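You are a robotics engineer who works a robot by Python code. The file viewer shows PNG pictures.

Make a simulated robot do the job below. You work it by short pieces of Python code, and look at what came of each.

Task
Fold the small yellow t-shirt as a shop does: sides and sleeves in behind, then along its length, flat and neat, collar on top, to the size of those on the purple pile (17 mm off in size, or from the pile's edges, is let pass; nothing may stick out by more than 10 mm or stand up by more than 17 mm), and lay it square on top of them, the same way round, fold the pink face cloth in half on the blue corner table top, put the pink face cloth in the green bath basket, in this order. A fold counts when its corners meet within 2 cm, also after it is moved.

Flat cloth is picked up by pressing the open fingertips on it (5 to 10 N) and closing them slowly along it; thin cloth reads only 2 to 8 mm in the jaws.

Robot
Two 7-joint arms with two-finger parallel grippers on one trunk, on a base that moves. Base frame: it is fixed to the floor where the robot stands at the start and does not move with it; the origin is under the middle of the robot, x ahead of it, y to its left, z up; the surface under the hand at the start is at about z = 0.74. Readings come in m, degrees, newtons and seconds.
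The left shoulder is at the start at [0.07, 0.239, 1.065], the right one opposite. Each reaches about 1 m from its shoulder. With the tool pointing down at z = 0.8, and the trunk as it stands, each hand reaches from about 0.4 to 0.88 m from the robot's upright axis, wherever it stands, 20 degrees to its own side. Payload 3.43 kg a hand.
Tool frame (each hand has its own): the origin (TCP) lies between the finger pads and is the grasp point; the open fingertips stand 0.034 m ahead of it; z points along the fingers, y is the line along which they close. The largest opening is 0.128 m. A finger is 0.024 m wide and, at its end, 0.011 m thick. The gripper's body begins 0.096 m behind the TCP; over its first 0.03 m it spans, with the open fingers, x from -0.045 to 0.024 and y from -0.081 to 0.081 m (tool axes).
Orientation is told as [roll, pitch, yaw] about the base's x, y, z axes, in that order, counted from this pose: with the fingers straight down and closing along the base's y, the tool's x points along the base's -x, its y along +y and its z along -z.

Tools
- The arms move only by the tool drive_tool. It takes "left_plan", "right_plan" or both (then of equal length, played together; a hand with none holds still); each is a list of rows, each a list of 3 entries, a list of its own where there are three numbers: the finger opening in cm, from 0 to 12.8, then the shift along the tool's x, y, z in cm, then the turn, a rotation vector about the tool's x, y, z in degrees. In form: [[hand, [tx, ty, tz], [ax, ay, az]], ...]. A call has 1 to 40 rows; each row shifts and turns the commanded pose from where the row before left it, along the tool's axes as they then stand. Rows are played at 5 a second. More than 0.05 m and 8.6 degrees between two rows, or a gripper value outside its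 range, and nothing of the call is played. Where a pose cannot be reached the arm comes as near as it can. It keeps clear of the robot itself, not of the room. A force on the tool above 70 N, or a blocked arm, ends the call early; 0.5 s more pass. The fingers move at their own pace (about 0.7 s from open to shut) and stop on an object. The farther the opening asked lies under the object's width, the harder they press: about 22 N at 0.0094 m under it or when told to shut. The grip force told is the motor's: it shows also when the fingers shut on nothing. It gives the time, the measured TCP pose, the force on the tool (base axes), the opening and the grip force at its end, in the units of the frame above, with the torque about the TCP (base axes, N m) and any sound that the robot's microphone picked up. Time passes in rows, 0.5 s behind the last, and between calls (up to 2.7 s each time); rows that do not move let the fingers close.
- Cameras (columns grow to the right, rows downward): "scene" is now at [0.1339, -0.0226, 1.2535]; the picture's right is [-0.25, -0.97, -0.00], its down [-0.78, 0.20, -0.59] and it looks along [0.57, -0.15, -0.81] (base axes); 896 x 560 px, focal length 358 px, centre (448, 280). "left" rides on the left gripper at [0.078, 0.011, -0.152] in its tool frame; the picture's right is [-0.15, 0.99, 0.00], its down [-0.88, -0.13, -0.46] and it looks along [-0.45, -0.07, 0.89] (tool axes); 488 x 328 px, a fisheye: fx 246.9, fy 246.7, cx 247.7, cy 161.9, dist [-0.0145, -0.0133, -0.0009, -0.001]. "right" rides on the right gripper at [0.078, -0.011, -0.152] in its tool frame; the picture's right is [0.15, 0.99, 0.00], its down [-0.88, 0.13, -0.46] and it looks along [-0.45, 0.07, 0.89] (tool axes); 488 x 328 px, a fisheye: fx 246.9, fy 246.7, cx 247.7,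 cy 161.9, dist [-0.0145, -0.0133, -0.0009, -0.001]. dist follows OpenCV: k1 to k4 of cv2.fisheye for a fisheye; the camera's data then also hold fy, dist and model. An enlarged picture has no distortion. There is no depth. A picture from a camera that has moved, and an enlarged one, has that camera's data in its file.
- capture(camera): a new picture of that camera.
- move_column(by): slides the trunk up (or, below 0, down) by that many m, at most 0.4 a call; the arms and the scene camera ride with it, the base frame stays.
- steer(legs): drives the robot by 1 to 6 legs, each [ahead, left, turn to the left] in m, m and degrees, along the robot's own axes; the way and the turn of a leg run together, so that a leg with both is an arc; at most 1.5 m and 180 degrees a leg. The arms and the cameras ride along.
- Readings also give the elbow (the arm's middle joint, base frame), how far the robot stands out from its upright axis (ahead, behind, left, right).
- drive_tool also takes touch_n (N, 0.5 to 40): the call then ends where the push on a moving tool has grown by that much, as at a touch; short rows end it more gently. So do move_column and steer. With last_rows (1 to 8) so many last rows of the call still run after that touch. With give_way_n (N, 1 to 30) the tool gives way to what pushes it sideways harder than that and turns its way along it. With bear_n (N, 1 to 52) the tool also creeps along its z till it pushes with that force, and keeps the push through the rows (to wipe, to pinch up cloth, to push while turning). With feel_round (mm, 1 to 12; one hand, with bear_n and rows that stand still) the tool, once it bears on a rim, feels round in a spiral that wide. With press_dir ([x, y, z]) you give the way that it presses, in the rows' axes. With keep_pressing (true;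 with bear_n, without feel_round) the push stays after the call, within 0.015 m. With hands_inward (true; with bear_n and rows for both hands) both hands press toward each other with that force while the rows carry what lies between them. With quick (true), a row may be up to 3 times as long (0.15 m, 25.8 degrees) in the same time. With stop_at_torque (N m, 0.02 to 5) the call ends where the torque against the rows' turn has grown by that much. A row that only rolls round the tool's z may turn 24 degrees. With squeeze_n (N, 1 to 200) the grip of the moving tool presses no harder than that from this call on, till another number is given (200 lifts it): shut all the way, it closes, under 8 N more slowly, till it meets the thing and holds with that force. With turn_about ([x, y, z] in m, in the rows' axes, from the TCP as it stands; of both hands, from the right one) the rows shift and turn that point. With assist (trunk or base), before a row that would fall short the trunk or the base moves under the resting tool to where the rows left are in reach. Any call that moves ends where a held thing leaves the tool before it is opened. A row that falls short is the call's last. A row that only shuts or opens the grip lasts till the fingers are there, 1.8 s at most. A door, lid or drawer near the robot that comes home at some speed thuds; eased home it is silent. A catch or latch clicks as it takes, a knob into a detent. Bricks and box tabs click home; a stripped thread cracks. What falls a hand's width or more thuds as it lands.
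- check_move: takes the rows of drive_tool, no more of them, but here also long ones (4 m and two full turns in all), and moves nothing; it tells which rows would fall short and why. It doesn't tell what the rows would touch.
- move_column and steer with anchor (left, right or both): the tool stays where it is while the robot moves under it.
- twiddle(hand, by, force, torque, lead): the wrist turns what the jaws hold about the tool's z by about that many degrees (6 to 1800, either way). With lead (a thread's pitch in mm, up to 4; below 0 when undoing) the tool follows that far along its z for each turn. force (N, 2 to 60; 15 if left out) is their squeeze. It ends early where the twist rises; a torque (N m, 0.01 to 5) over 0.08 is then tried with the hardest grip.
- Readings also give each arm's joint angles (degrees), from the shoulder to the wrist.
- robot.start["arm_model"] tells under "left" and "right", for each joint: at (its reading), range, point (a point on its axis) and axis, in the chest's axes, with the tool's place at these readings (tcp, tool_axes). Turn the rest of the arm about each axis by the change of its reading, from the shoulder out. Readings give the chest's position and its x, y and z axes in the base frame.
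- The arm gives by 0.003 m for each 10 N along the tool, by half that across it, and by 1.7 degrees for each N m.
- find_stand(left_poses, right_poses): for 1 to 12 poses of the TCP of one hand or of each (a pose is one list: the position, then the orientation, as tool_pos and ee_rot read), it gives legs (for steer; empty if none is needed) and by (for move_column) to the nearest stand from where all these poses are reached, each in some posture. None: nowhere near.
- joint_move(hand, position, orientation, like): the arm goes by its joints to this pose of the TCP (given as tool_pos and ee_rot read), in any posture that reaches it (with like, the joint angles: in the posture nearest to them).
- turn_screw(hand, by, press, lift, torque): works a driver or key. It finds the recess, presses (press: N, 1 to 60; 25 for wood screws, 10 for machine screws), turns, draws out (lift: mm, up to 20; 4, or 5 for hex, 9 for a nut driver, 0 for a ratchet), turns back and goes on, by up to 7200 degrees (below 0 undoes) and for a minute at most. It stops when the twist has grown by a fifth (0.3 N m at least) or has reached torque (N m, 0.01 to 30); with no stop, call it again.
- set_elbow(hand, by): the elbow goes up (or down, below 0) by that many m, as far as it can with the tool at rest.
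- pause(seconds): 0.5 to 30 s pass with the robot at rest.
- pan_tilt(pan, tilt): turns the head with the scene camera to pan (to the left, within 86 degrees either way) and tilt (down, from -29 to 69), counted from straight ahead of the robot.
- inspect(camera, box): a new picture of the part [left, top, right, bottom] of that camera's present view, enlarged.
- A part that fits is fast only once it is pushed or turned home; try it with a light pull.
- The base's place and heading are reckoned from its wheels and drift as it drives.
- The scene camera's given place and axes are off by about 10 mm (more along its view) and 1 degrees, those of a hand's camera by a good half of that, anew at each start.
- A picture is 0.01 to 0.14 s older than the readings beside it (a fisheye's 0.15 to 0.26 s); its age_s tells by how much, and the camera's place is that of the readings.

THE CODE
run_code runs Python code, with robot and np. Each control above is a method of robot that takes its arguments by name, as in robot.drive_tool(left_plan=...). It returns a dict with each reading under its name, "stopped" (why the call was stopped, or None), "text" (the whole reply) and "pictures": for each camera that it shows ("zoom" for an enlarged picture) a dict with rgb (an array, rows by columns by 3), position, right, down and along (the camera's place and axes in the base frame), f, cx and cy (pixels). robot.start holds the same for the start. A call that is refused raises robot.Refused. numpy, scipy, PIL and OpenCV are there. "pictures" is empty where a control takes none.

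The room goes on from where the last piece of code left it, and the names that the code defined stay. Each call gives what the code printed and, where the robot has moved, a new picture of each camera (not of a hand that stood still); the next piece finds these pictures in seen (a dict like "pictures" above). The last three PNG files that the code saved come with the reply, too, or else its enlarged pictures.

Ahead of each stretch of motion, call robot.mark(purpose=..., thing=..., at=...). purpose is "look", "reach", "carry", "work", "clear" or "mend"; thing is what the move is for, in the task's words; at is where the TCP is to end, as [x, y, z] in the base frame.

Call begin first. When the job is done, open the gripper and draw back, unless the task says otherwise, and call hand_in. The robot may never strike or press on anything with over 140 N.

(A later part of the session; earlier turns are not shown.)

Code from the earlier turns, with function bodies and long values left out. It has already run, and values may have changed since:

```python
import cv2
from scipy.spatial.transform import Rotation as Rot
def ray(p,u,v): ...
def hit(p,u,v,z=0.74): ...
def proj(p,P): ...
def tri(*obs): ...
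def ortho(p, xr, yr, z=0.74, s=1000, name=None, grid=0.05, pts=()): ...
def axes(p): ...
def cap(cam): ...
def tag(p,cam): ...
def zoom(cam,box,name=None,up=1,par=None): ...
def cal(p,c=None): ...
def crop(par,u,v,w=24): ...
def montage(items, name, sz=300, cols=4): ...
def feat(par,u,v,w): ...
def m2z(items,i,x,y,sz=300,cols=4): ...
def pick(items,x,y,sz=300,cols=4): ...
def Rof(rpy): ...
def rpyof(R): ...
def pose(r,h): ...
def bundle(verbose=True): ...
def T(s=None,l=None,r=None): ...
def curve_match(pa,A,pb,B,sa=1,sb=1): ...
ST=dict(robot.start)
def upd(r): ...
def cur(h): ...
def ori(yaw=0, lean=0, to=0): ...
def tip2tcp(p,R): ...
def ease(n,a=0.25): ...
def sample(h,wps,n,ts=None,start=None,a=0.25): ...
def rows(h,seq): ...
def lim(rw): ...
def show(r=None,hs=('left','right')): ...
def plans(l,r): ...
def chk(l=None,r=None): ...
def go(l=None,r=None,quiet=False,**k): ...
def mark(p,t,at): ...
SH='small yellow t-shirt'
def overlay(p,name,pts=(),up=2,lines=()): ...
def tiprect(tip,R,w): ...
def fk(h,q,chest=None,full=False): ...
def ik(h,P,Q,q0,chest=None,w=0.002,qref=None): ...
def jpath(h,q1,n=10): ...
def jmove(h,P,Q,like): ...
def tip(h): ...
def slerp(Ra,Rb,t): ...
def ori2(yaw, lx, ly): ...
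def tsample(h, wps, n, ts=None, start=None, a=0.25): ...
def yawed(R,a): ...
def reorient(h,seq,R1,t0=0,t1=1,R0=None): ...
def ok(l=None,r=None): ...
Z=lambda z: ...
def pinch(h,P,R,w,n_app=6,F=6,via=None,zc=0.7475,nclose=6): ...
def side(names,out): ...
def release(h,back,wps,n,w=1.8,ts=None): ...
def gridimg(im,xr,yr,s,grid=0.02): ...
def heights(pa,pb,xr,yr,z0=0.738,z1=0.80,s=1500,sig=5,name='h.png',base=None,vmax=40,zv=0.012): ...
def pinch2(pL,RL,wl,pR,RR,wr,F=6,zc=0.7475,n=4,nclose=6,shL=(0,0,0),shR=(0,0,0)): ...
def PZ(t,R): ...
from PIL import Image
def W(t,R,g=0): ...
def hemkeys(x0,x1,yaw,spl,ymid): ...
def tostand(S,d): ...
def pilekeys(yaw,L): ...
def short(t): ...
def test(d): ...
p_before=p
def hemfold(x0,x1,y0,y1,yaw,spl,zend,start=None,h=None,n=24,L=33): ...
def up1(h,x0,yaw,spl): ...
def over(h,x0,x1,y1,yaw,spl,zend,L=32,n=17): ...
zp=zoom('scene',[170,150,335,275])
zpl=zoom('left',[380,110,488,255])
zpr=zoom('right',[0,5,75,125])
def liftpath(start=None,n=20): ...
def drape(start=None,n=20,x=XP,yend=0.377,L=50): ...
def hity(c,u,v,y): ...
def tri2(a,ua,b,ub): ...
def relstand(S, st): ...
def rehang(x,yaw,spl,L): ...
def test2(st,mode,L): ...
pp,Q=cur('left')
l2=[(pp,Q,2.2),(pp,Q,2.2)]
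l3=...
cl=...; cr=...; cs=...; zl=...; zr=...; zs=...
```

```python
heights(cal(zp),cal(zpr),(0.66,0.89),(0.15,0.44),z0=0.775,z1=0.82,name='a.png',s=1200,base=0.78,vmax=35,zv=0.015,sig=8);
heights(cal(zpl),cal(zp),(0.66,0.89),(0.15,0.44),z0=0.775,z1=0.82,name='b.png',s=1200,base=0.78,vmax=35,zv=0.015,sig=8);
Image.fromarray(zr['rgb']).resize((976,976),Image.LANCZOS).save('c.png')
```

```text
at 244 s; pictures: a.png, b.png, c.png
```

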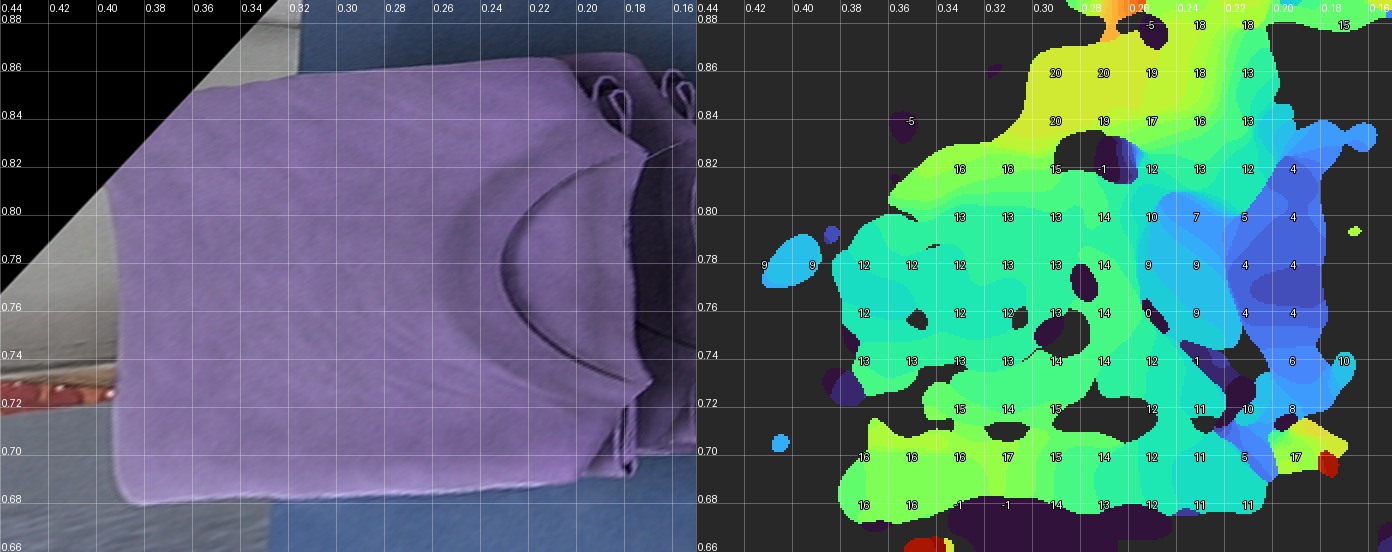

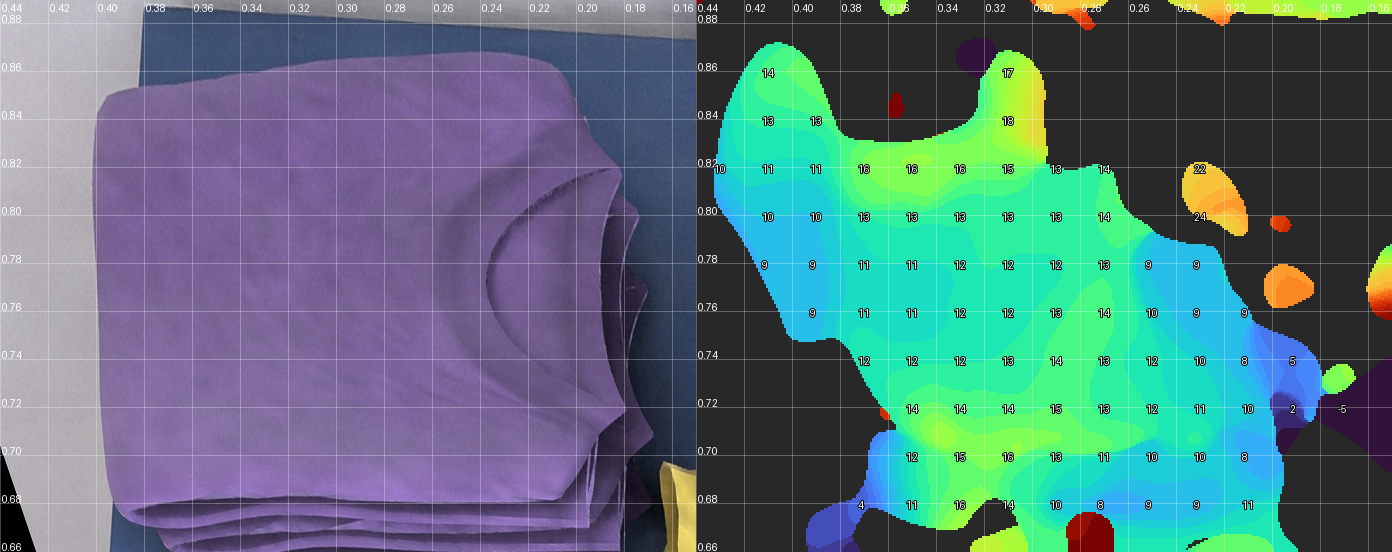

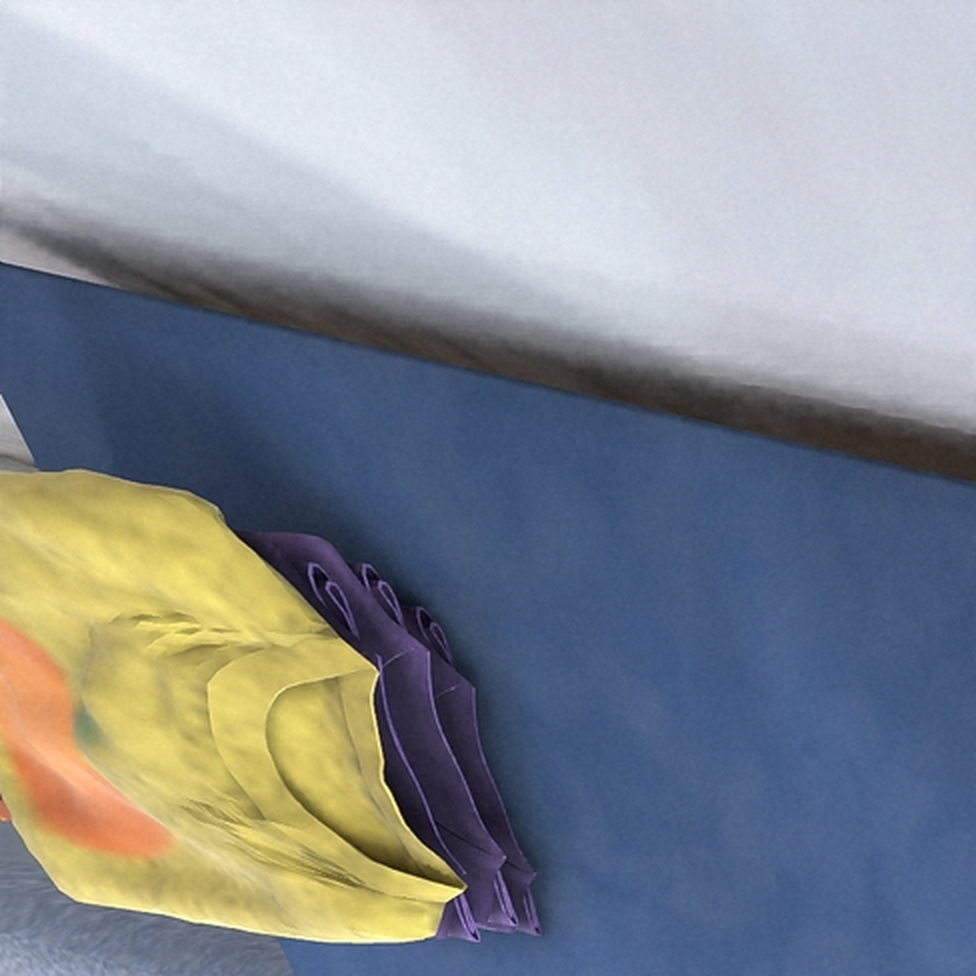

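```python
p=cap('scene')
a=cal(p_before);b=cal(p)
Ia=Image.fromarray(p_before['rgb'][370:560,0:400]).resize((1200,570),Image.LANCZOS);Ib=Image.fromarray(p['rgb'][370:560,0:400]).resize((1200,570),Image.LANCZOS)
Image.fromarray(np.vstack([np.array(Ia),np.array(Ib)])).save('a.png')
def test3(st,L):
    pl_,Rl=cur('left')
    l=relstand([W([0.712,0.40,0.89],ori2(0,2,0))]*3+rehang(0.712,0,2,L),st)
    r=relstand([W([0.78,0.13,0.88],ori2(-160,0,0)),W([0.83,0.25,0.88],ori2(-180,-2,0)),W([0.83,0.35,0.88],ori2(-180,-2,0))]+rehang(0.832,-180,-2,L),st)
    t=robot.check_move(**plans(l,r))['text']
    return ' | '.join(x.split('; no clear')[0].split('; another')[0] for x in t.split('\n'))
for st in [(0.135,0.06,35),(0.135,0.08,35),(0.135,0.06,42),(0.135,0.08,42),(0.135,0.04,45)]:
    for L in (12,20): print(st,L,test3(st,L))
```

```text
(0.135, 0.06, 35) 12 right hand would fall short: row 10 (row 10: the arm is stretched; short by 0.003 m and 0.0 degrees; the last pose is in reach with the trunk moved by 0.05 m; with assist the robot looks for a place from which the rows are in reach)
(0.135, 0.06, 35) 20 right hand would fall short: row 9, 10 (row 9: the arm is stretched; short by 0.015 m and 1.0 degrees
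(0.135, 0.08, 35) 12 every row is in reach
(0.135, 0.08, 35) 20 right hand would fall short: row 10 (row 10: the arm is stretched; short by 0.034 m and 0.0 degrees
(0.135, 0.06, 42) 12 left hand would fall short: row 7 (row 7: joint 2 at its end (1 is at the shoulder); short by 0.048 m and 0.0 degrees
(0.135, 0.06, 42) 20 left hand would fall short: row 7 (row 7: joint 2 at its end (1 is at the shoulder); short by 0.048 m and 0.0 degrees
(0.135, 0.08, 42) 12 left hand would fall short: row 7, 8 (row 7: the arm would meet the robot's body; short by 0.068 m and 0.0 degrees
(0.135, 0.08, 42) 20 left hand would fall short: row 7, 8 (row 7: the arm would meet the robot's body; short by 0.068 m and 0.0 degrees
(0.135, 0.04, 45) 12 left hand would fall short: row 7, 8 (row 7: the arm would meet the robot's body; short by 0.071 m and 0.0 degrees
(0.135, 0.04, 45) 20 left hand would fall short: row 7, 8 (row 7: the arm would meet the robot's body; short by 0.071 m and 0.0 degrees
at 244 s; pictures: scene, a.png
```

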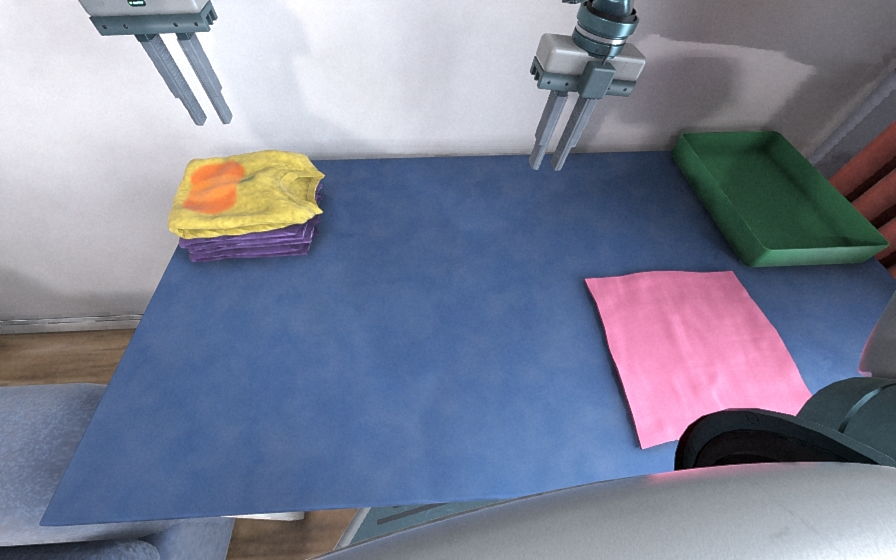

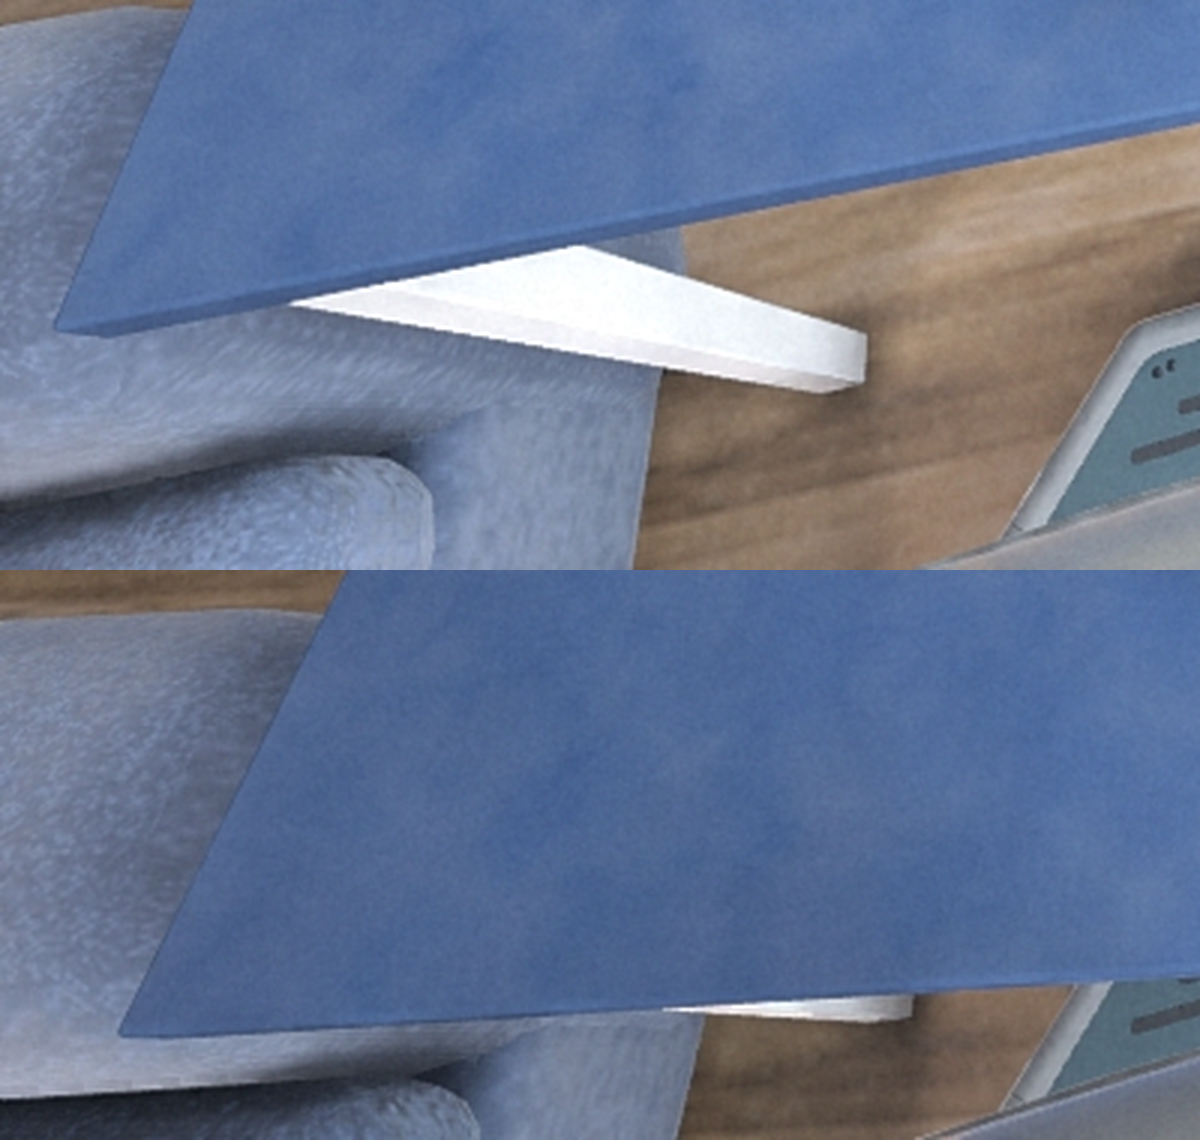

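```python
print(test3((0.135,0.09,32),14))
RN=ori2(0,2,-2);RF=ori2(-180,-2,-2)
l=tsample('left',[([0.712,0.392,0.885],RN,3.5)],7)
if ok(l):
    mark('mend',SH,l[-1][0])
    go(l=l)
    pl_b=cap('left');p_b=cap('scene')
    o=upd(robot.steer(legs=[[0.038,0.073,24.0]],anchor='left'))
    show();print(o['stopped'],o['robot x, y, heading'])
    p=cap('scene');pl=cap('left')
```

```text
every row is in reach
{'left_plan': (np.float64(2.52), np.float64(0.51))} every row is in reach
left [0.7107, 0.3926, 0.9191] [-1.9, -1.8, 0.1] w 0.0352 g 0.1 F [-0.2, -0.2, 0.4] q [91.2, 46.7, -77.7, 94.8, -87.9, 100.3, -139.7]
t 246.1 chest [0.1245, 0.0076, 1.0664]
left [0.7115, 0.393, 0.9186] [-2.1, -1.6, 0.1] w 0.0352 g 0.1 F [-0.3, -0.2, 0.0] q [92.6, 6.6, -79.4, 75.5, -89.7, 98.5, -143.0]
right [0.7685, 0.1311, 0.9022] [-7.8, 0.1, -155.9] w 0.0265 g 0.1 F [0.8, 1.2, 0.4] q [118.0, 54.9, -116.7, 110.3, -72.5, 74.9, 58.1]
t 250.1 chest [0.1361, 0.0897, 1.0664]
None [0.1323, 0.0891, 32.4]
at 250 s; pictures: scene, right, left
```

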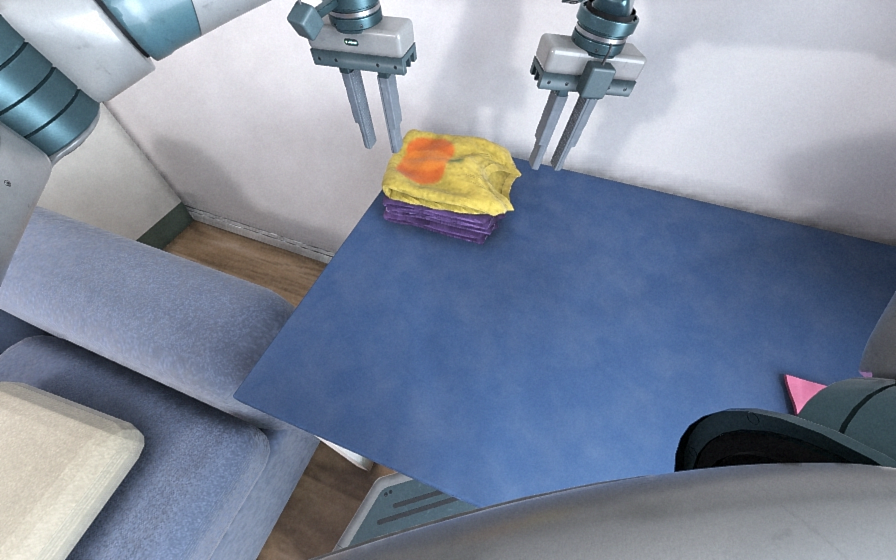

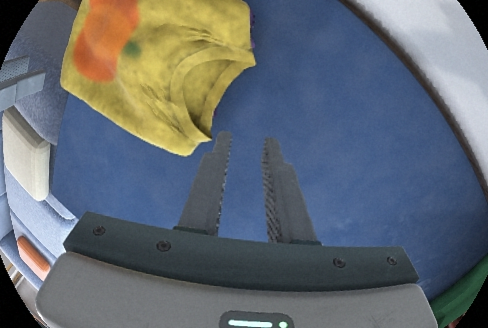

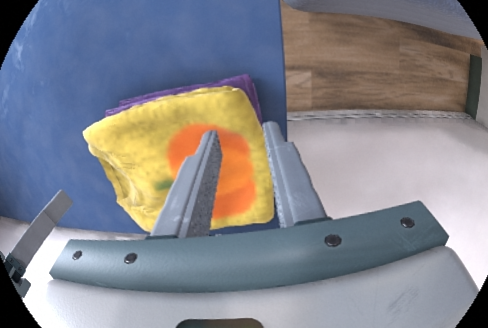

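```python
xr,yr=(0.66,0.84),(0.19,0.43)
A=ortho(cal(pl_b),xr,yr,0.82,2000).astype(np.float32)[...,2];B=ortho(cal(pl),xr,yr,0.82,2000).astype(np.float32)[...,2]
w_=cv2.createHanningWindow(A.shape[::-1],cv2.CV_32F);(du,dv),c=cv2.phaseCorrelate(A,B,w_);print('odometry shift x %.1f y %.1f mm'%(-dv/2,-du/2),c)
zr0=zoom('right',[55,0,270,165],'a.png',up=2);zs0=zoom('scene',[370,115,535,250],'b.png',up=1.5)
r=tsample('right',[([0.805,0.25,0.885],ori2(-170,-1,2),3.0),([0.832,0.398,0.872],RF,3.5)],11)
if ok(None,r):
    mark('mend',SH,r[-1][0])
    go(r=r)
    zl=zoom('left',[150,60,330,230]);zr=zoom('right',[160,70,330,230])
    ortho(cal(zl),(0.66,0.88),(0.33,0.44),0.815,4000,'c.png',0.01);A=np.array(Image.open('c.png'))
    ortho(cal(zr),(0.66,0.88),(0.33,0.44),0.815,4000,'c.png',0.01);B=np.array(Image.open('c.png'))
    zs=zoom('scene',[370,115,535,250]);ortho(cal(zs),(0.66,0.88),(0.33,0.44),0.815,4000,'c.png',0.01);C=np.array(Image.open('c.png'))
    Image.fromarray(np.hstack([A,B,C])).save('c.png')
```

```text
odometry shift x 0.5 y 0.1 mm 0.8510886976453993
{'right_plan': (np.float64(3.09), np.float64(3.76))} every row is in reach
right [0.8332, 0.4001, 0.9062] [1.8, -2.1, -179.9] w 0.0355 g 0.1 F [0.0, 0.0, 0.5] q [106.3, 11.2, -114.5, 54.4, -63.3, 85.1, 70.1]
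t 252.8 chest [0.1361, 0.0915, 1.0665]
at 253 s; pictures: scene, right, a.png, b.png, c.png
```

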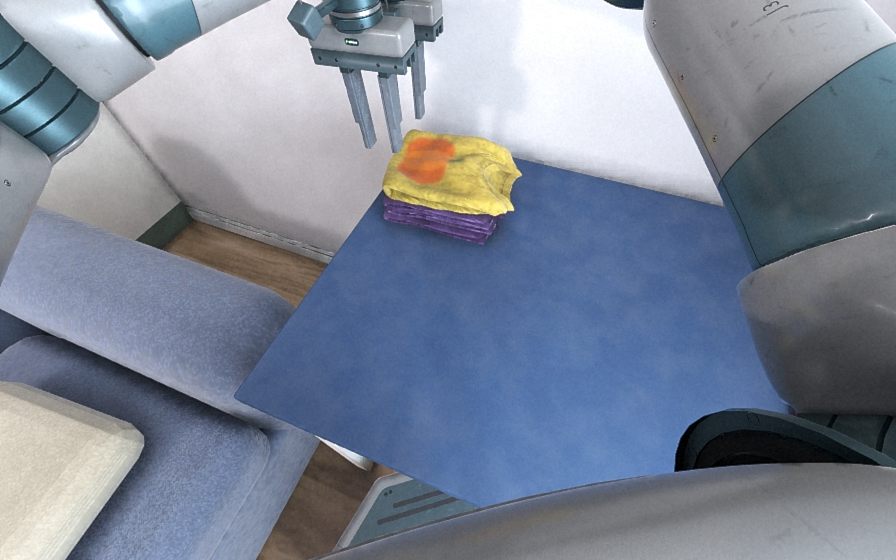

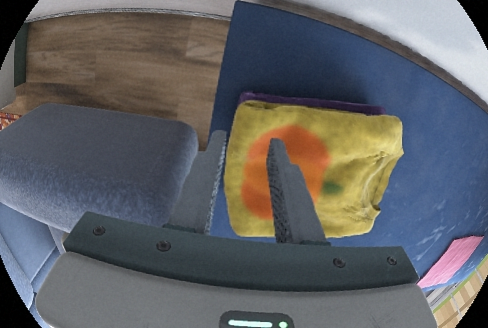

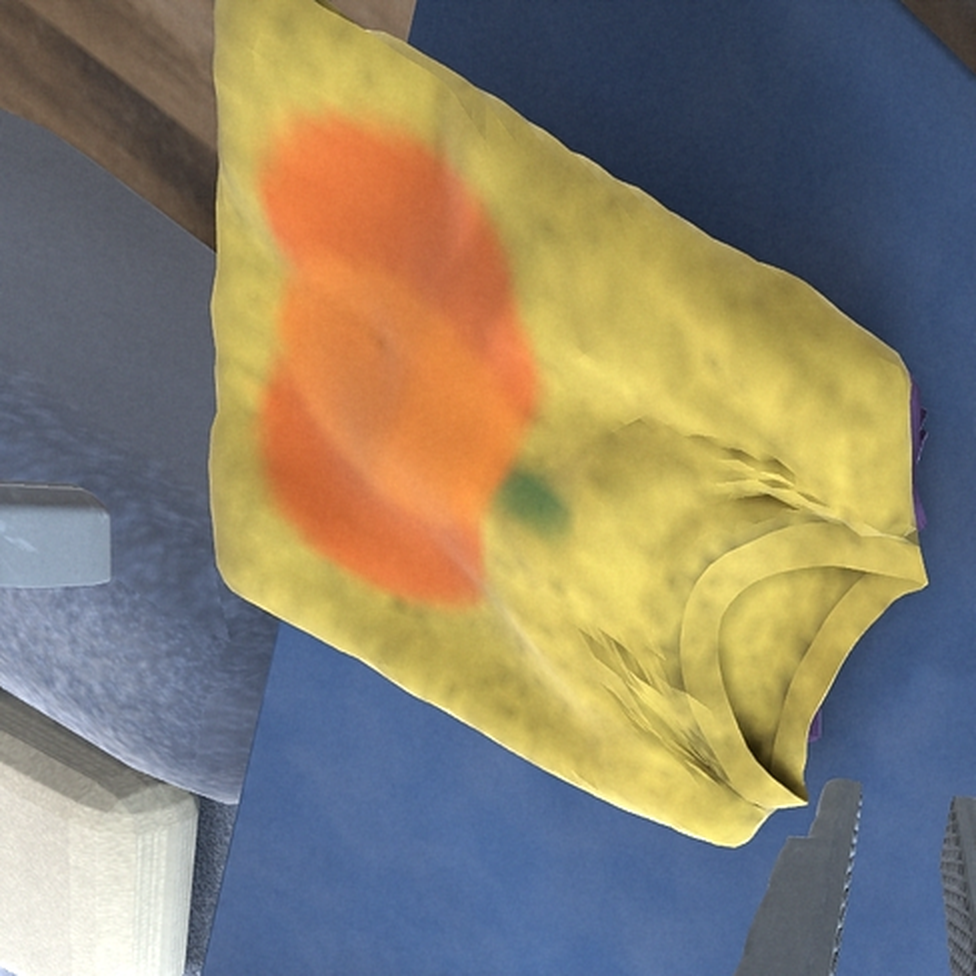

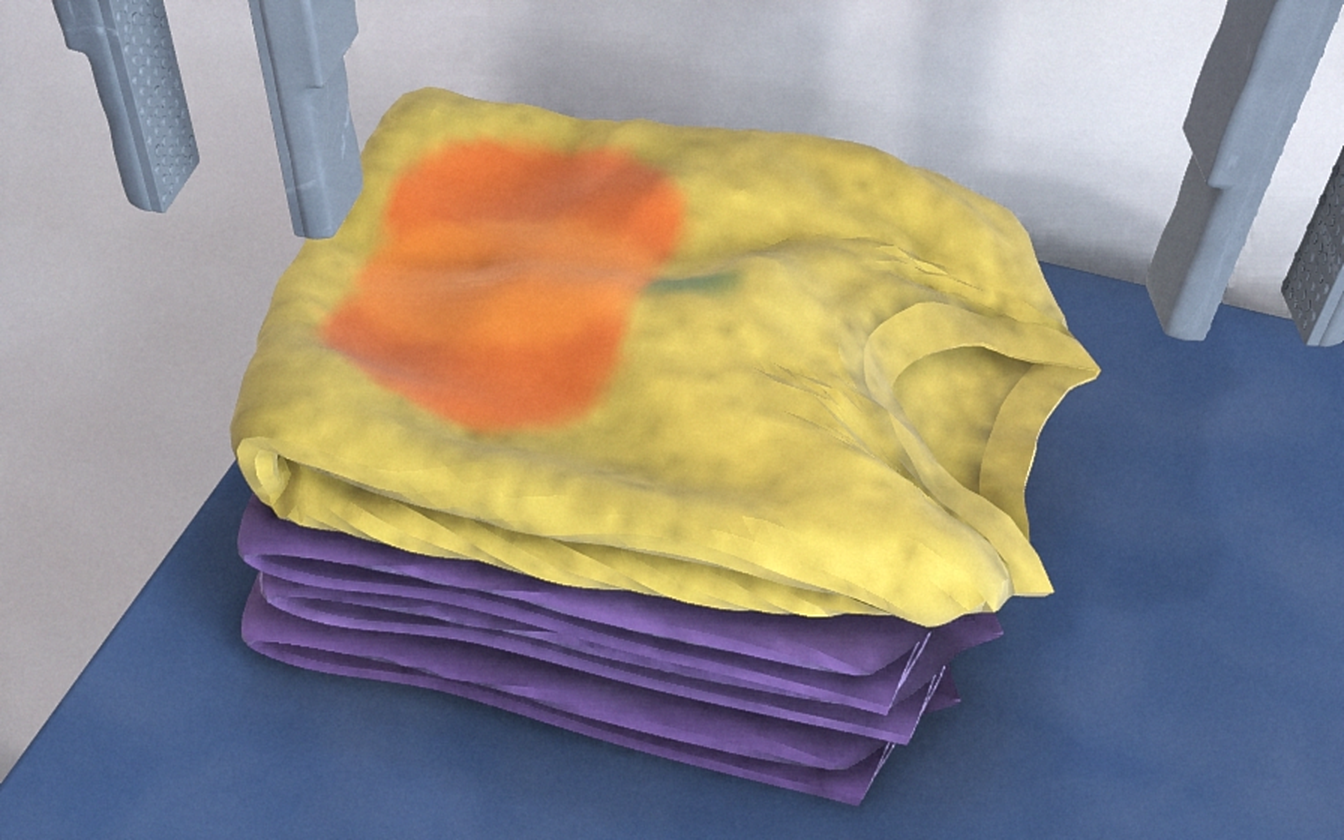

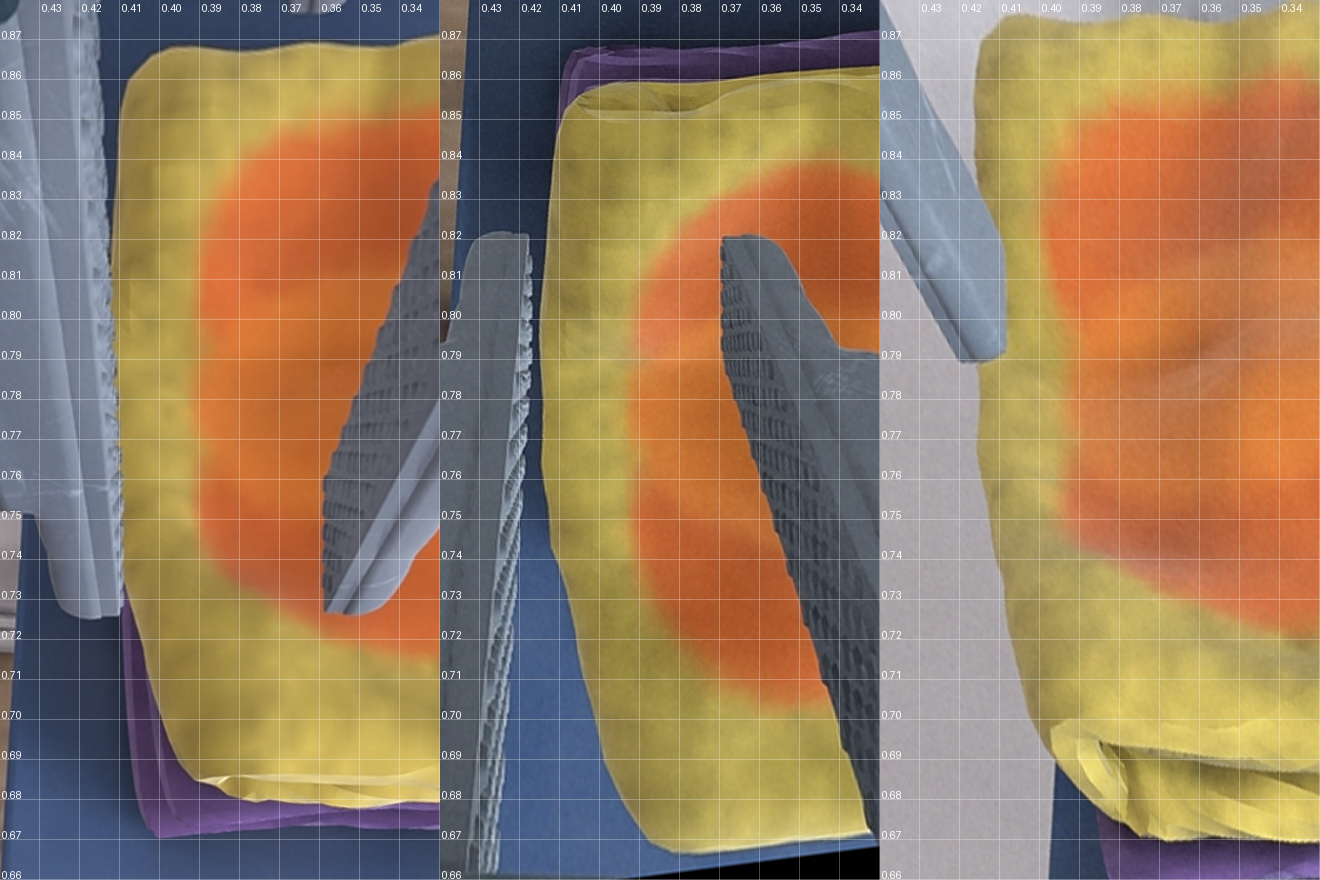

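```python
mark('mend',SH,[0.712,0.384,0.838])
w=3.5
l=tsample('left',[([0.712,0.3935,0.84],RN,w),([0.712,0.3935,0.808],RN,w)],7);r=tsample('right',[([0.830,0.399,0.84],RF,w),([0.830,0.399,0.808],RF,w)],7)
if ok(l,r):
    go(l=l,r=r)
    S={h:[cur(h)+(w,)]*4 for h in('left','right')}
    go(l=S['left'],r=S['right'],bear_n=5.5);print(tip('left'),tip('right'))
    zoom('left',[150,60,330,230],'a.png',up=1.5);zoom('right',[160,70,330,230],'b.png',up=1.5);zoom('scene',[370,115,535,250],'c.png',up=1.5);
```

```text
{'left_plan': (np.float64(1.34), np.float64(0.1)), 'right_plan': (np.float64(1.12), np.float64(0.1))} every row is in reach
left [0.7107, 0.3945, 0.843] [-2.1, -2.0, 0.2] w 0.0352 g 0.0 F [-0.1, -0.5, 1.1] q [87.0, 7.6, -82.6, 77.8, -94.3, 93.2, -142.4]
right [0.8318, 0.4004, 0.8422] [2.3, -2.1, 179.6] w 0.0355 g 0.1 F [-0.2, 0.2, 0.4] q [101.8, 11.2, -115.8, 55.7, -65.6, 80.5, 71.7]
t 254.6 chest [0.1361, 0.0914, 1.0666]
left [0.7108, 0.3943, 0.8391] [-2.1, -2.0, 0.2] w 0.0352 g 0.1 F [-0.1, -0.4, 0.9] q [86.7, 7.6, -82.8, 77.7, -94.5, 92.9, -142.4]
right [0.8314, 0.4004, 0.8366] [2.3, -2.1, 179.6] w 0.0355 g 0.0 F [0.1, 0.1, 1.2] q [101.4, 11.2, -115.9, 55.8, -65.9, 80.1, 71.8]
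t 255.8 chest [0.1359, 0.0913, 1.0665]
[0.712  0.3931 0.8051] [0.8301 0.399  0.8027]
at 257 s; pictures: scene, right, left, a.png, b.png, c.png
```

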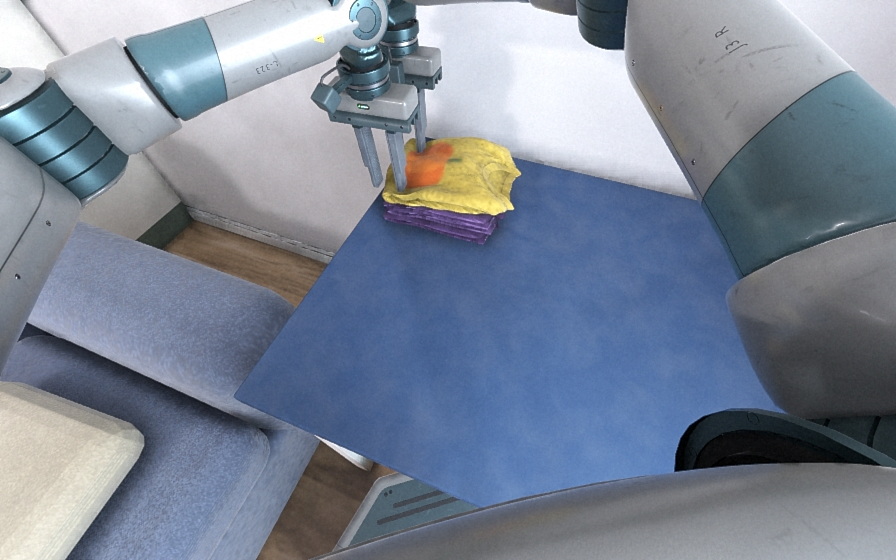

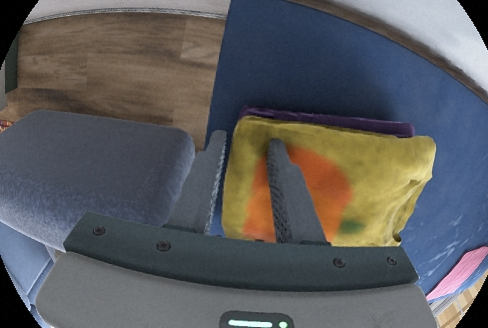

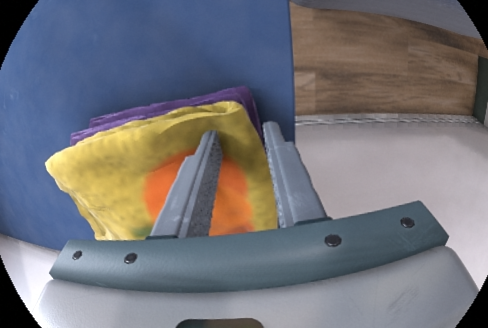

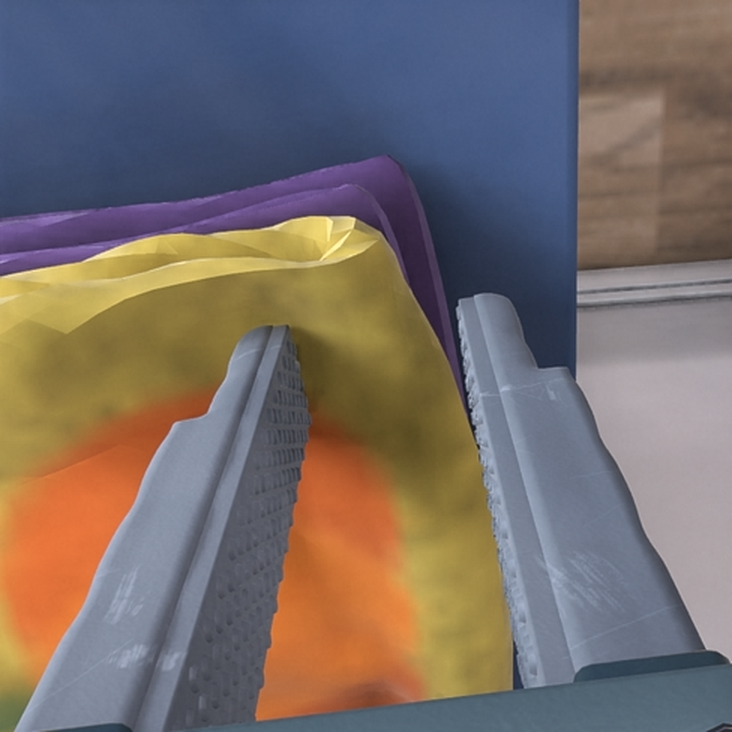

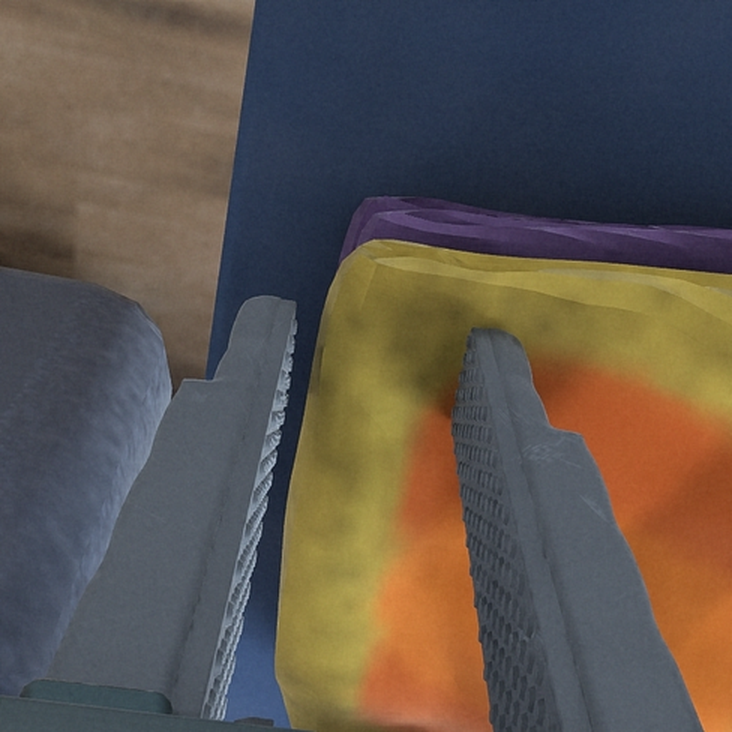

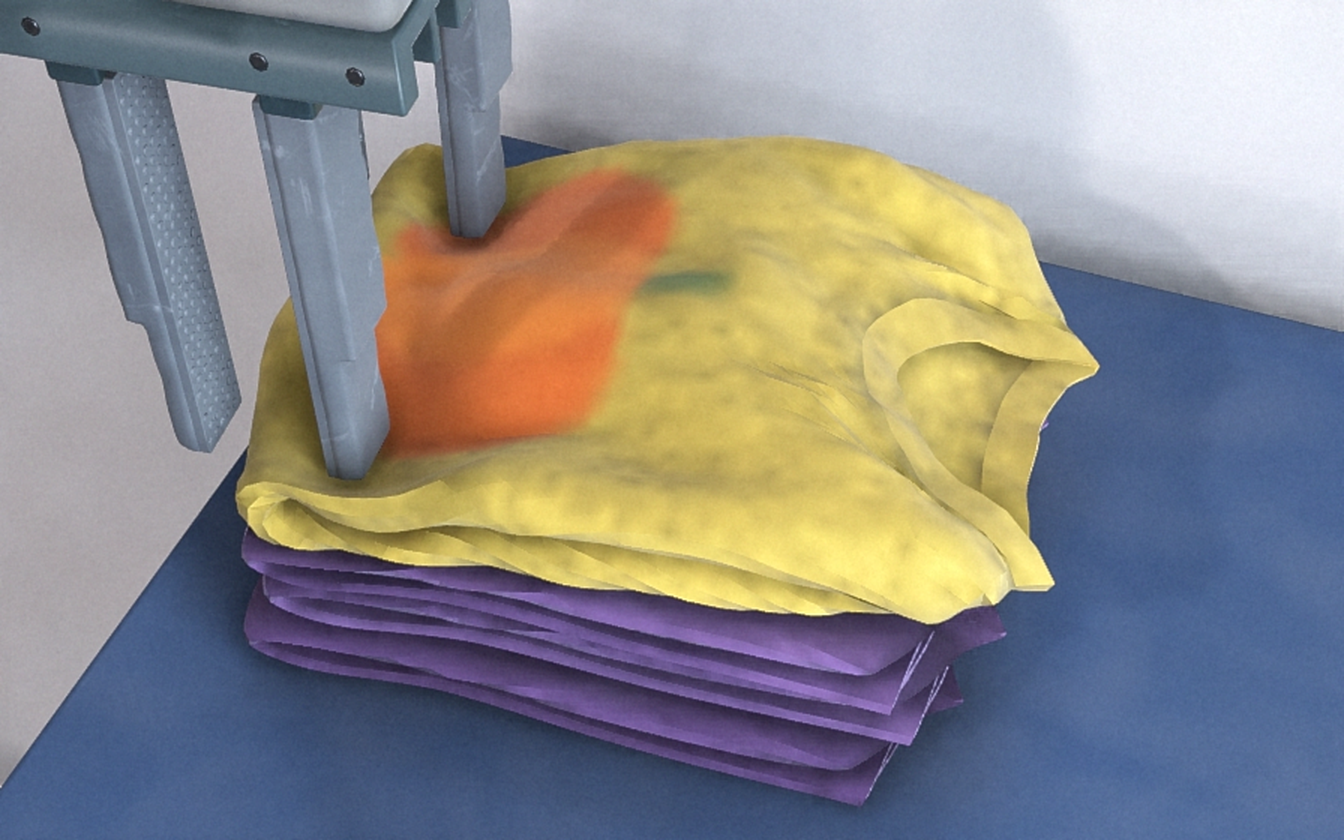

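```python
RN=ori2(0,2,-6);RF=ori2(-180,-2,-6)
l=tsample('left',[([0.712,0.3935,0.7995],RN,w)],3);r=tsample('right',[([0.830,0.399,0.7975],RF,w)],3)
ws=[3.1,2.7,2.3,1.9,1.55,1.2,0];sh=np.array([0,-0.010,0.0])
if ok(l,r):
    go(l=l,r=r)
    pL_,QL,_=l[-1];pR_,QR,_=r[-1]
    l=[(pL_+sh*(i+1)/7,QL,g) for i,g in enumerate(ws)]+[(pL_+sh,QL,0)]*2;r=[(pR_+sh*(i+1)/7,QR,g) for i,g in enumerate(ws)]+[(pR_+sh,QR,0)]*2
    go(l=l,r=r);print(tip('left'),tip('right'))
    zoom('left',[150,60,330,230],'a.png',up=1.5);zoom('right',[160,70,330,230],'b.png',up=1.5);zoom('scene',[370,115,535,250],'c.png',up=1.5);
```

```text
{'left_plan': (np.float64(0.26), np.float64(1.59)), 'right_plan': (np.float64(0.23), np.float64(1.51))} every row is in reach
left [0.7106, 0.3968, 0.8321] [-6.0, -2.0, -0.2] w 0.0352 g 0.8 F [-0.3, -0.5, 1.9] q [85.2, 8.9, -81.4, 77.1, -93.0, 91.3, -144.8]
right [0.8308, 0.4028, 0.832] [6.1, -1.7, 179.9] w 0.0355 g 0.3 F [-0.4, -0.1, 1.6] q [100.5, 8.1, -117.0, 51.3, -66.0, 83.5, 70.4]
t 259.8 chest [0.1358, 0.0914, 1.0665]
left [0.711, 0.3876, 0.8337] [-6.1, -1.8, 0.5] w 0.004 g 5.4 F [-0.1, -0.1, 0.1] q [85.3, 8.1, -81.4, 77.2, -92.8, 91.5, -143.3]
right [0.8309, 0.3921, 0.8306] [5.7, -2.1, 179.9] w 0.0077 g 10.1 F [-0.8, 0.6, 0.9] q [101.0, 10.1, -116.9, 54.4, -66.2, 82.6, 71.2]
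t 262.3 chest [0.136, 0.0914, 1.0665]
[0.7121 0.384  0.7999] [0.8297 0.3887 0.7968]
at 262 s; pictures: scene, right, left, a.png, b.png, c.png
```

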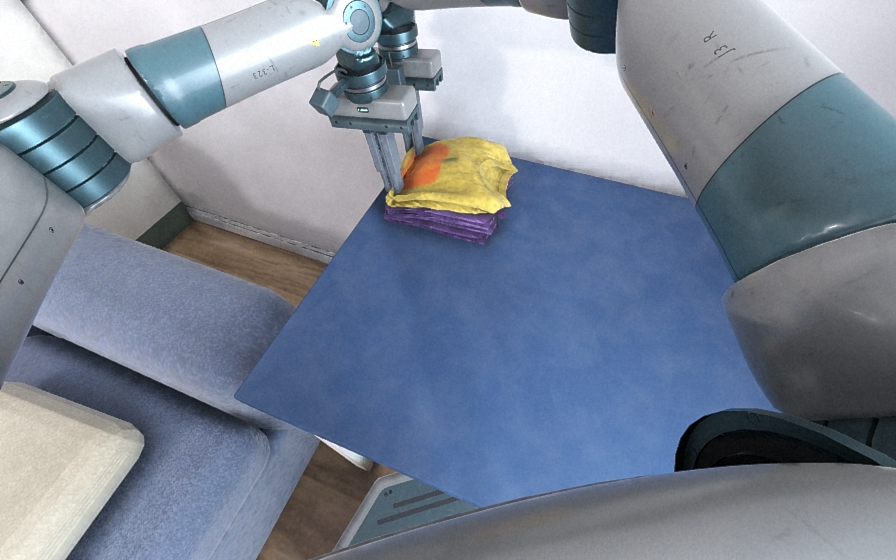

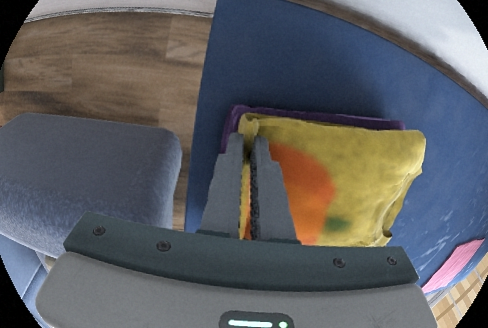

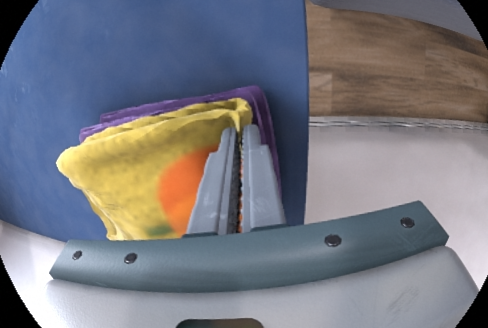

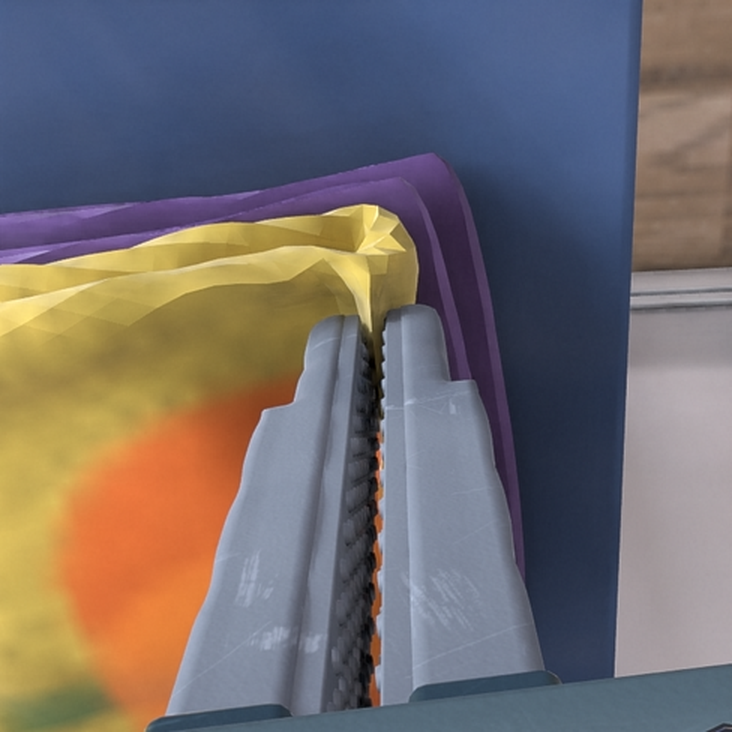

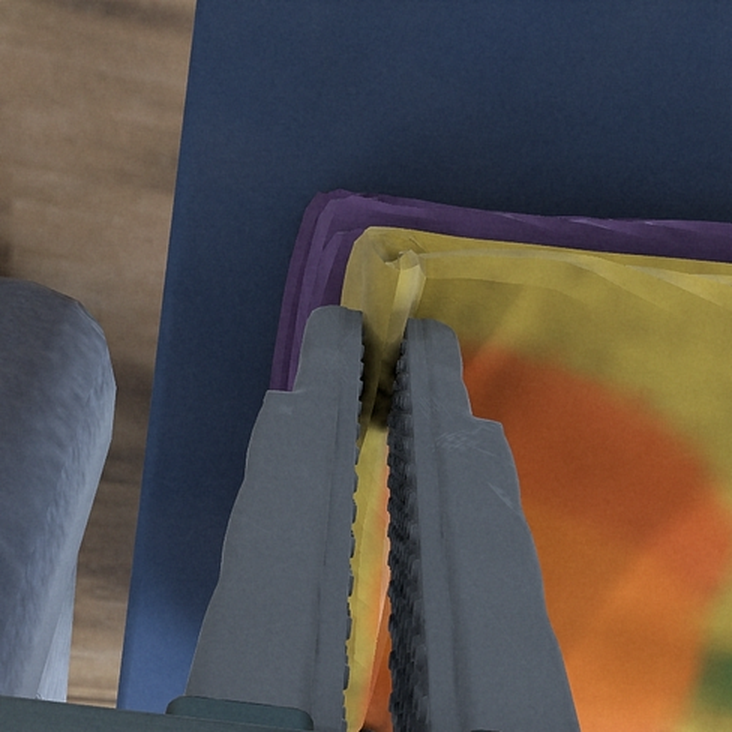

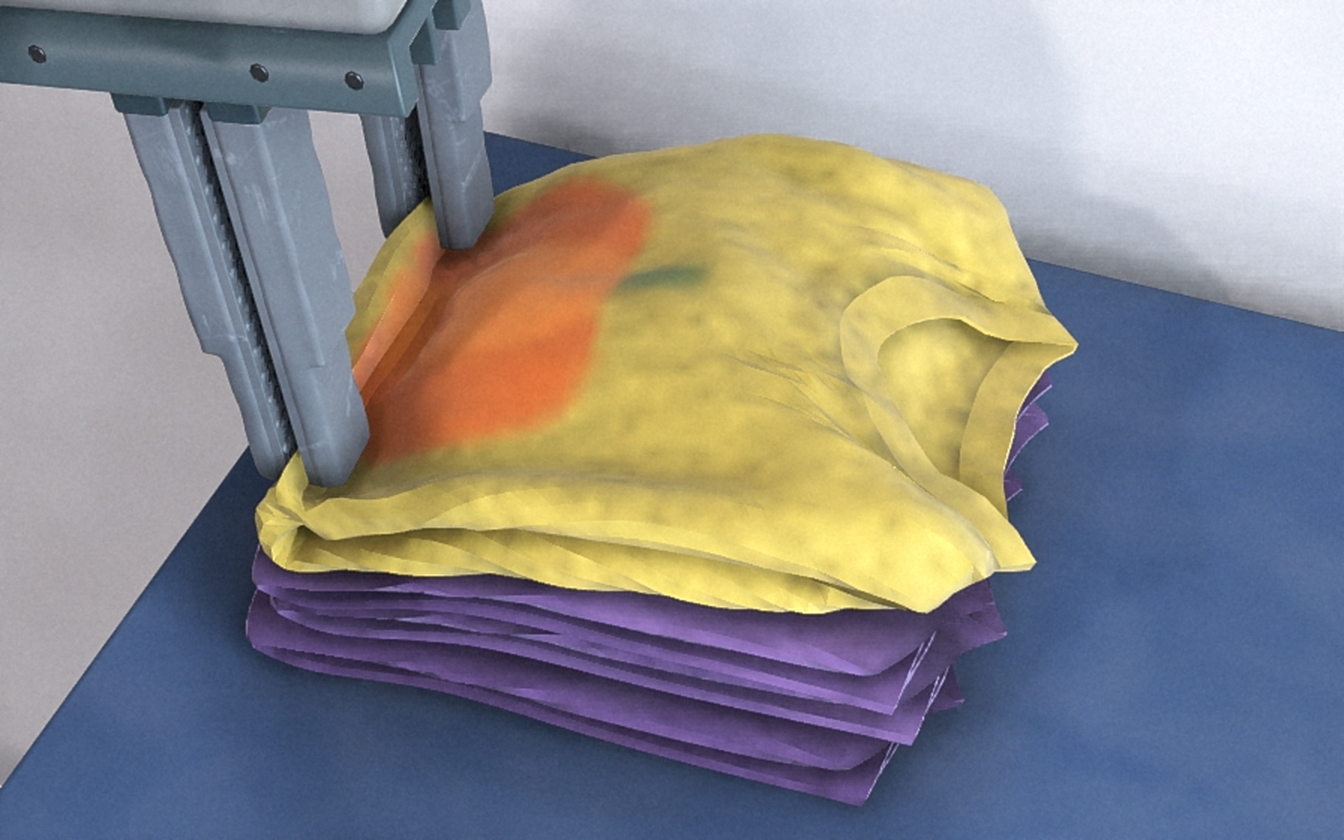

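```python
def lift2(h,x0,x1,yaw,spl):
    y0=tip(h)[1]
    return tsample(h,[([x0,y0-0.008,0.845],ori2(yaw,spl,-4),0),([x1,0.335,0.92],ori2(yaw,spl,-2),0),([x1,0.26,0.99],ori2(yaw,spl,0),0),([x1,0.19,1.025],ori2(yaw,spl,0),0),([x1,0.15,1.02],ori2(yaw,spl,0),0)],22)
l=lift2('left',0.711,0.710,0,2);r=lift2('right',0.831,0.833,-180,-2)
ok(l,r)
```

```text
{'left_plan': (np.float64(2.07), np.float64(0.71)), 'right_plan': (np.float64(2.1), np.float64(0.54))} every row is in reach
at 262 s; pictures: scene
```

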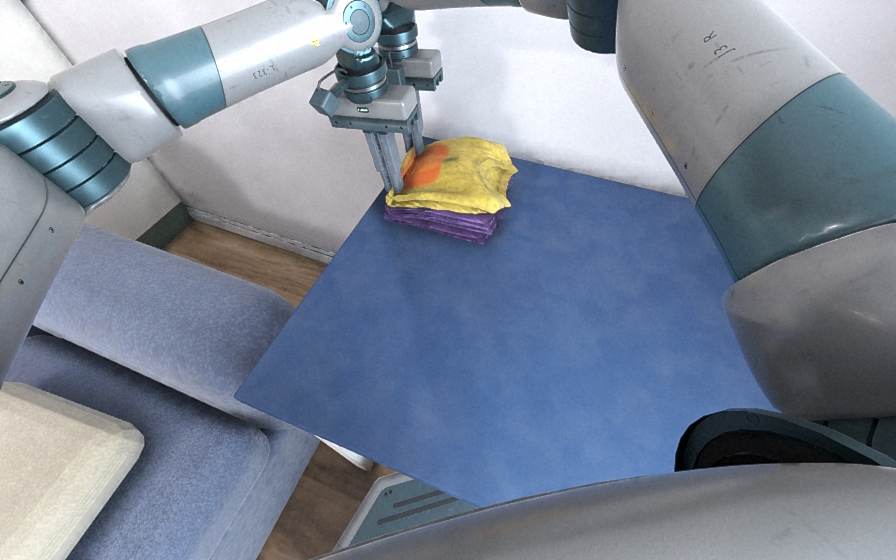

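```python
mark('mend',SH,l[-1][0])
go(l=l[:7],r=r[:7]);print(tip('left'),tip('right'))
zoom('left',[150,60,330,230],'a.png',up=1.2);zoom('right',[160,70,330,230],'b.png',up=1.2);zoom('scene',[360,100,535,250],'c.png',up=1.5);
```

```text
left [0.7088, 0.3548, 0.9258] [-2.7, -2.3, -0.1] w 0.004 g 4.8 F [0.3, -0.3, -0.6] q [93.2, 4.2, -79.1, 77.6, -89.0, 97.9, -138.7]
right [0.8337, 0.3588, 0.9232] [2.8, -1.9, 180.0] w 0.0075 g 9.6 F [-0.8, -0.1, 0.0] q [109.1, 16.9, -114.1, 62.7, -64.5, 85.9, 72.5]
t 264.7 chest [0.1362, 0.0911, 1.0665]
[0.7102 0.3532 0.8919] [0.8326 0.3571 0.8893]
at 266 s; pictures: scene, right, left, a.png, b.png, c.png
```

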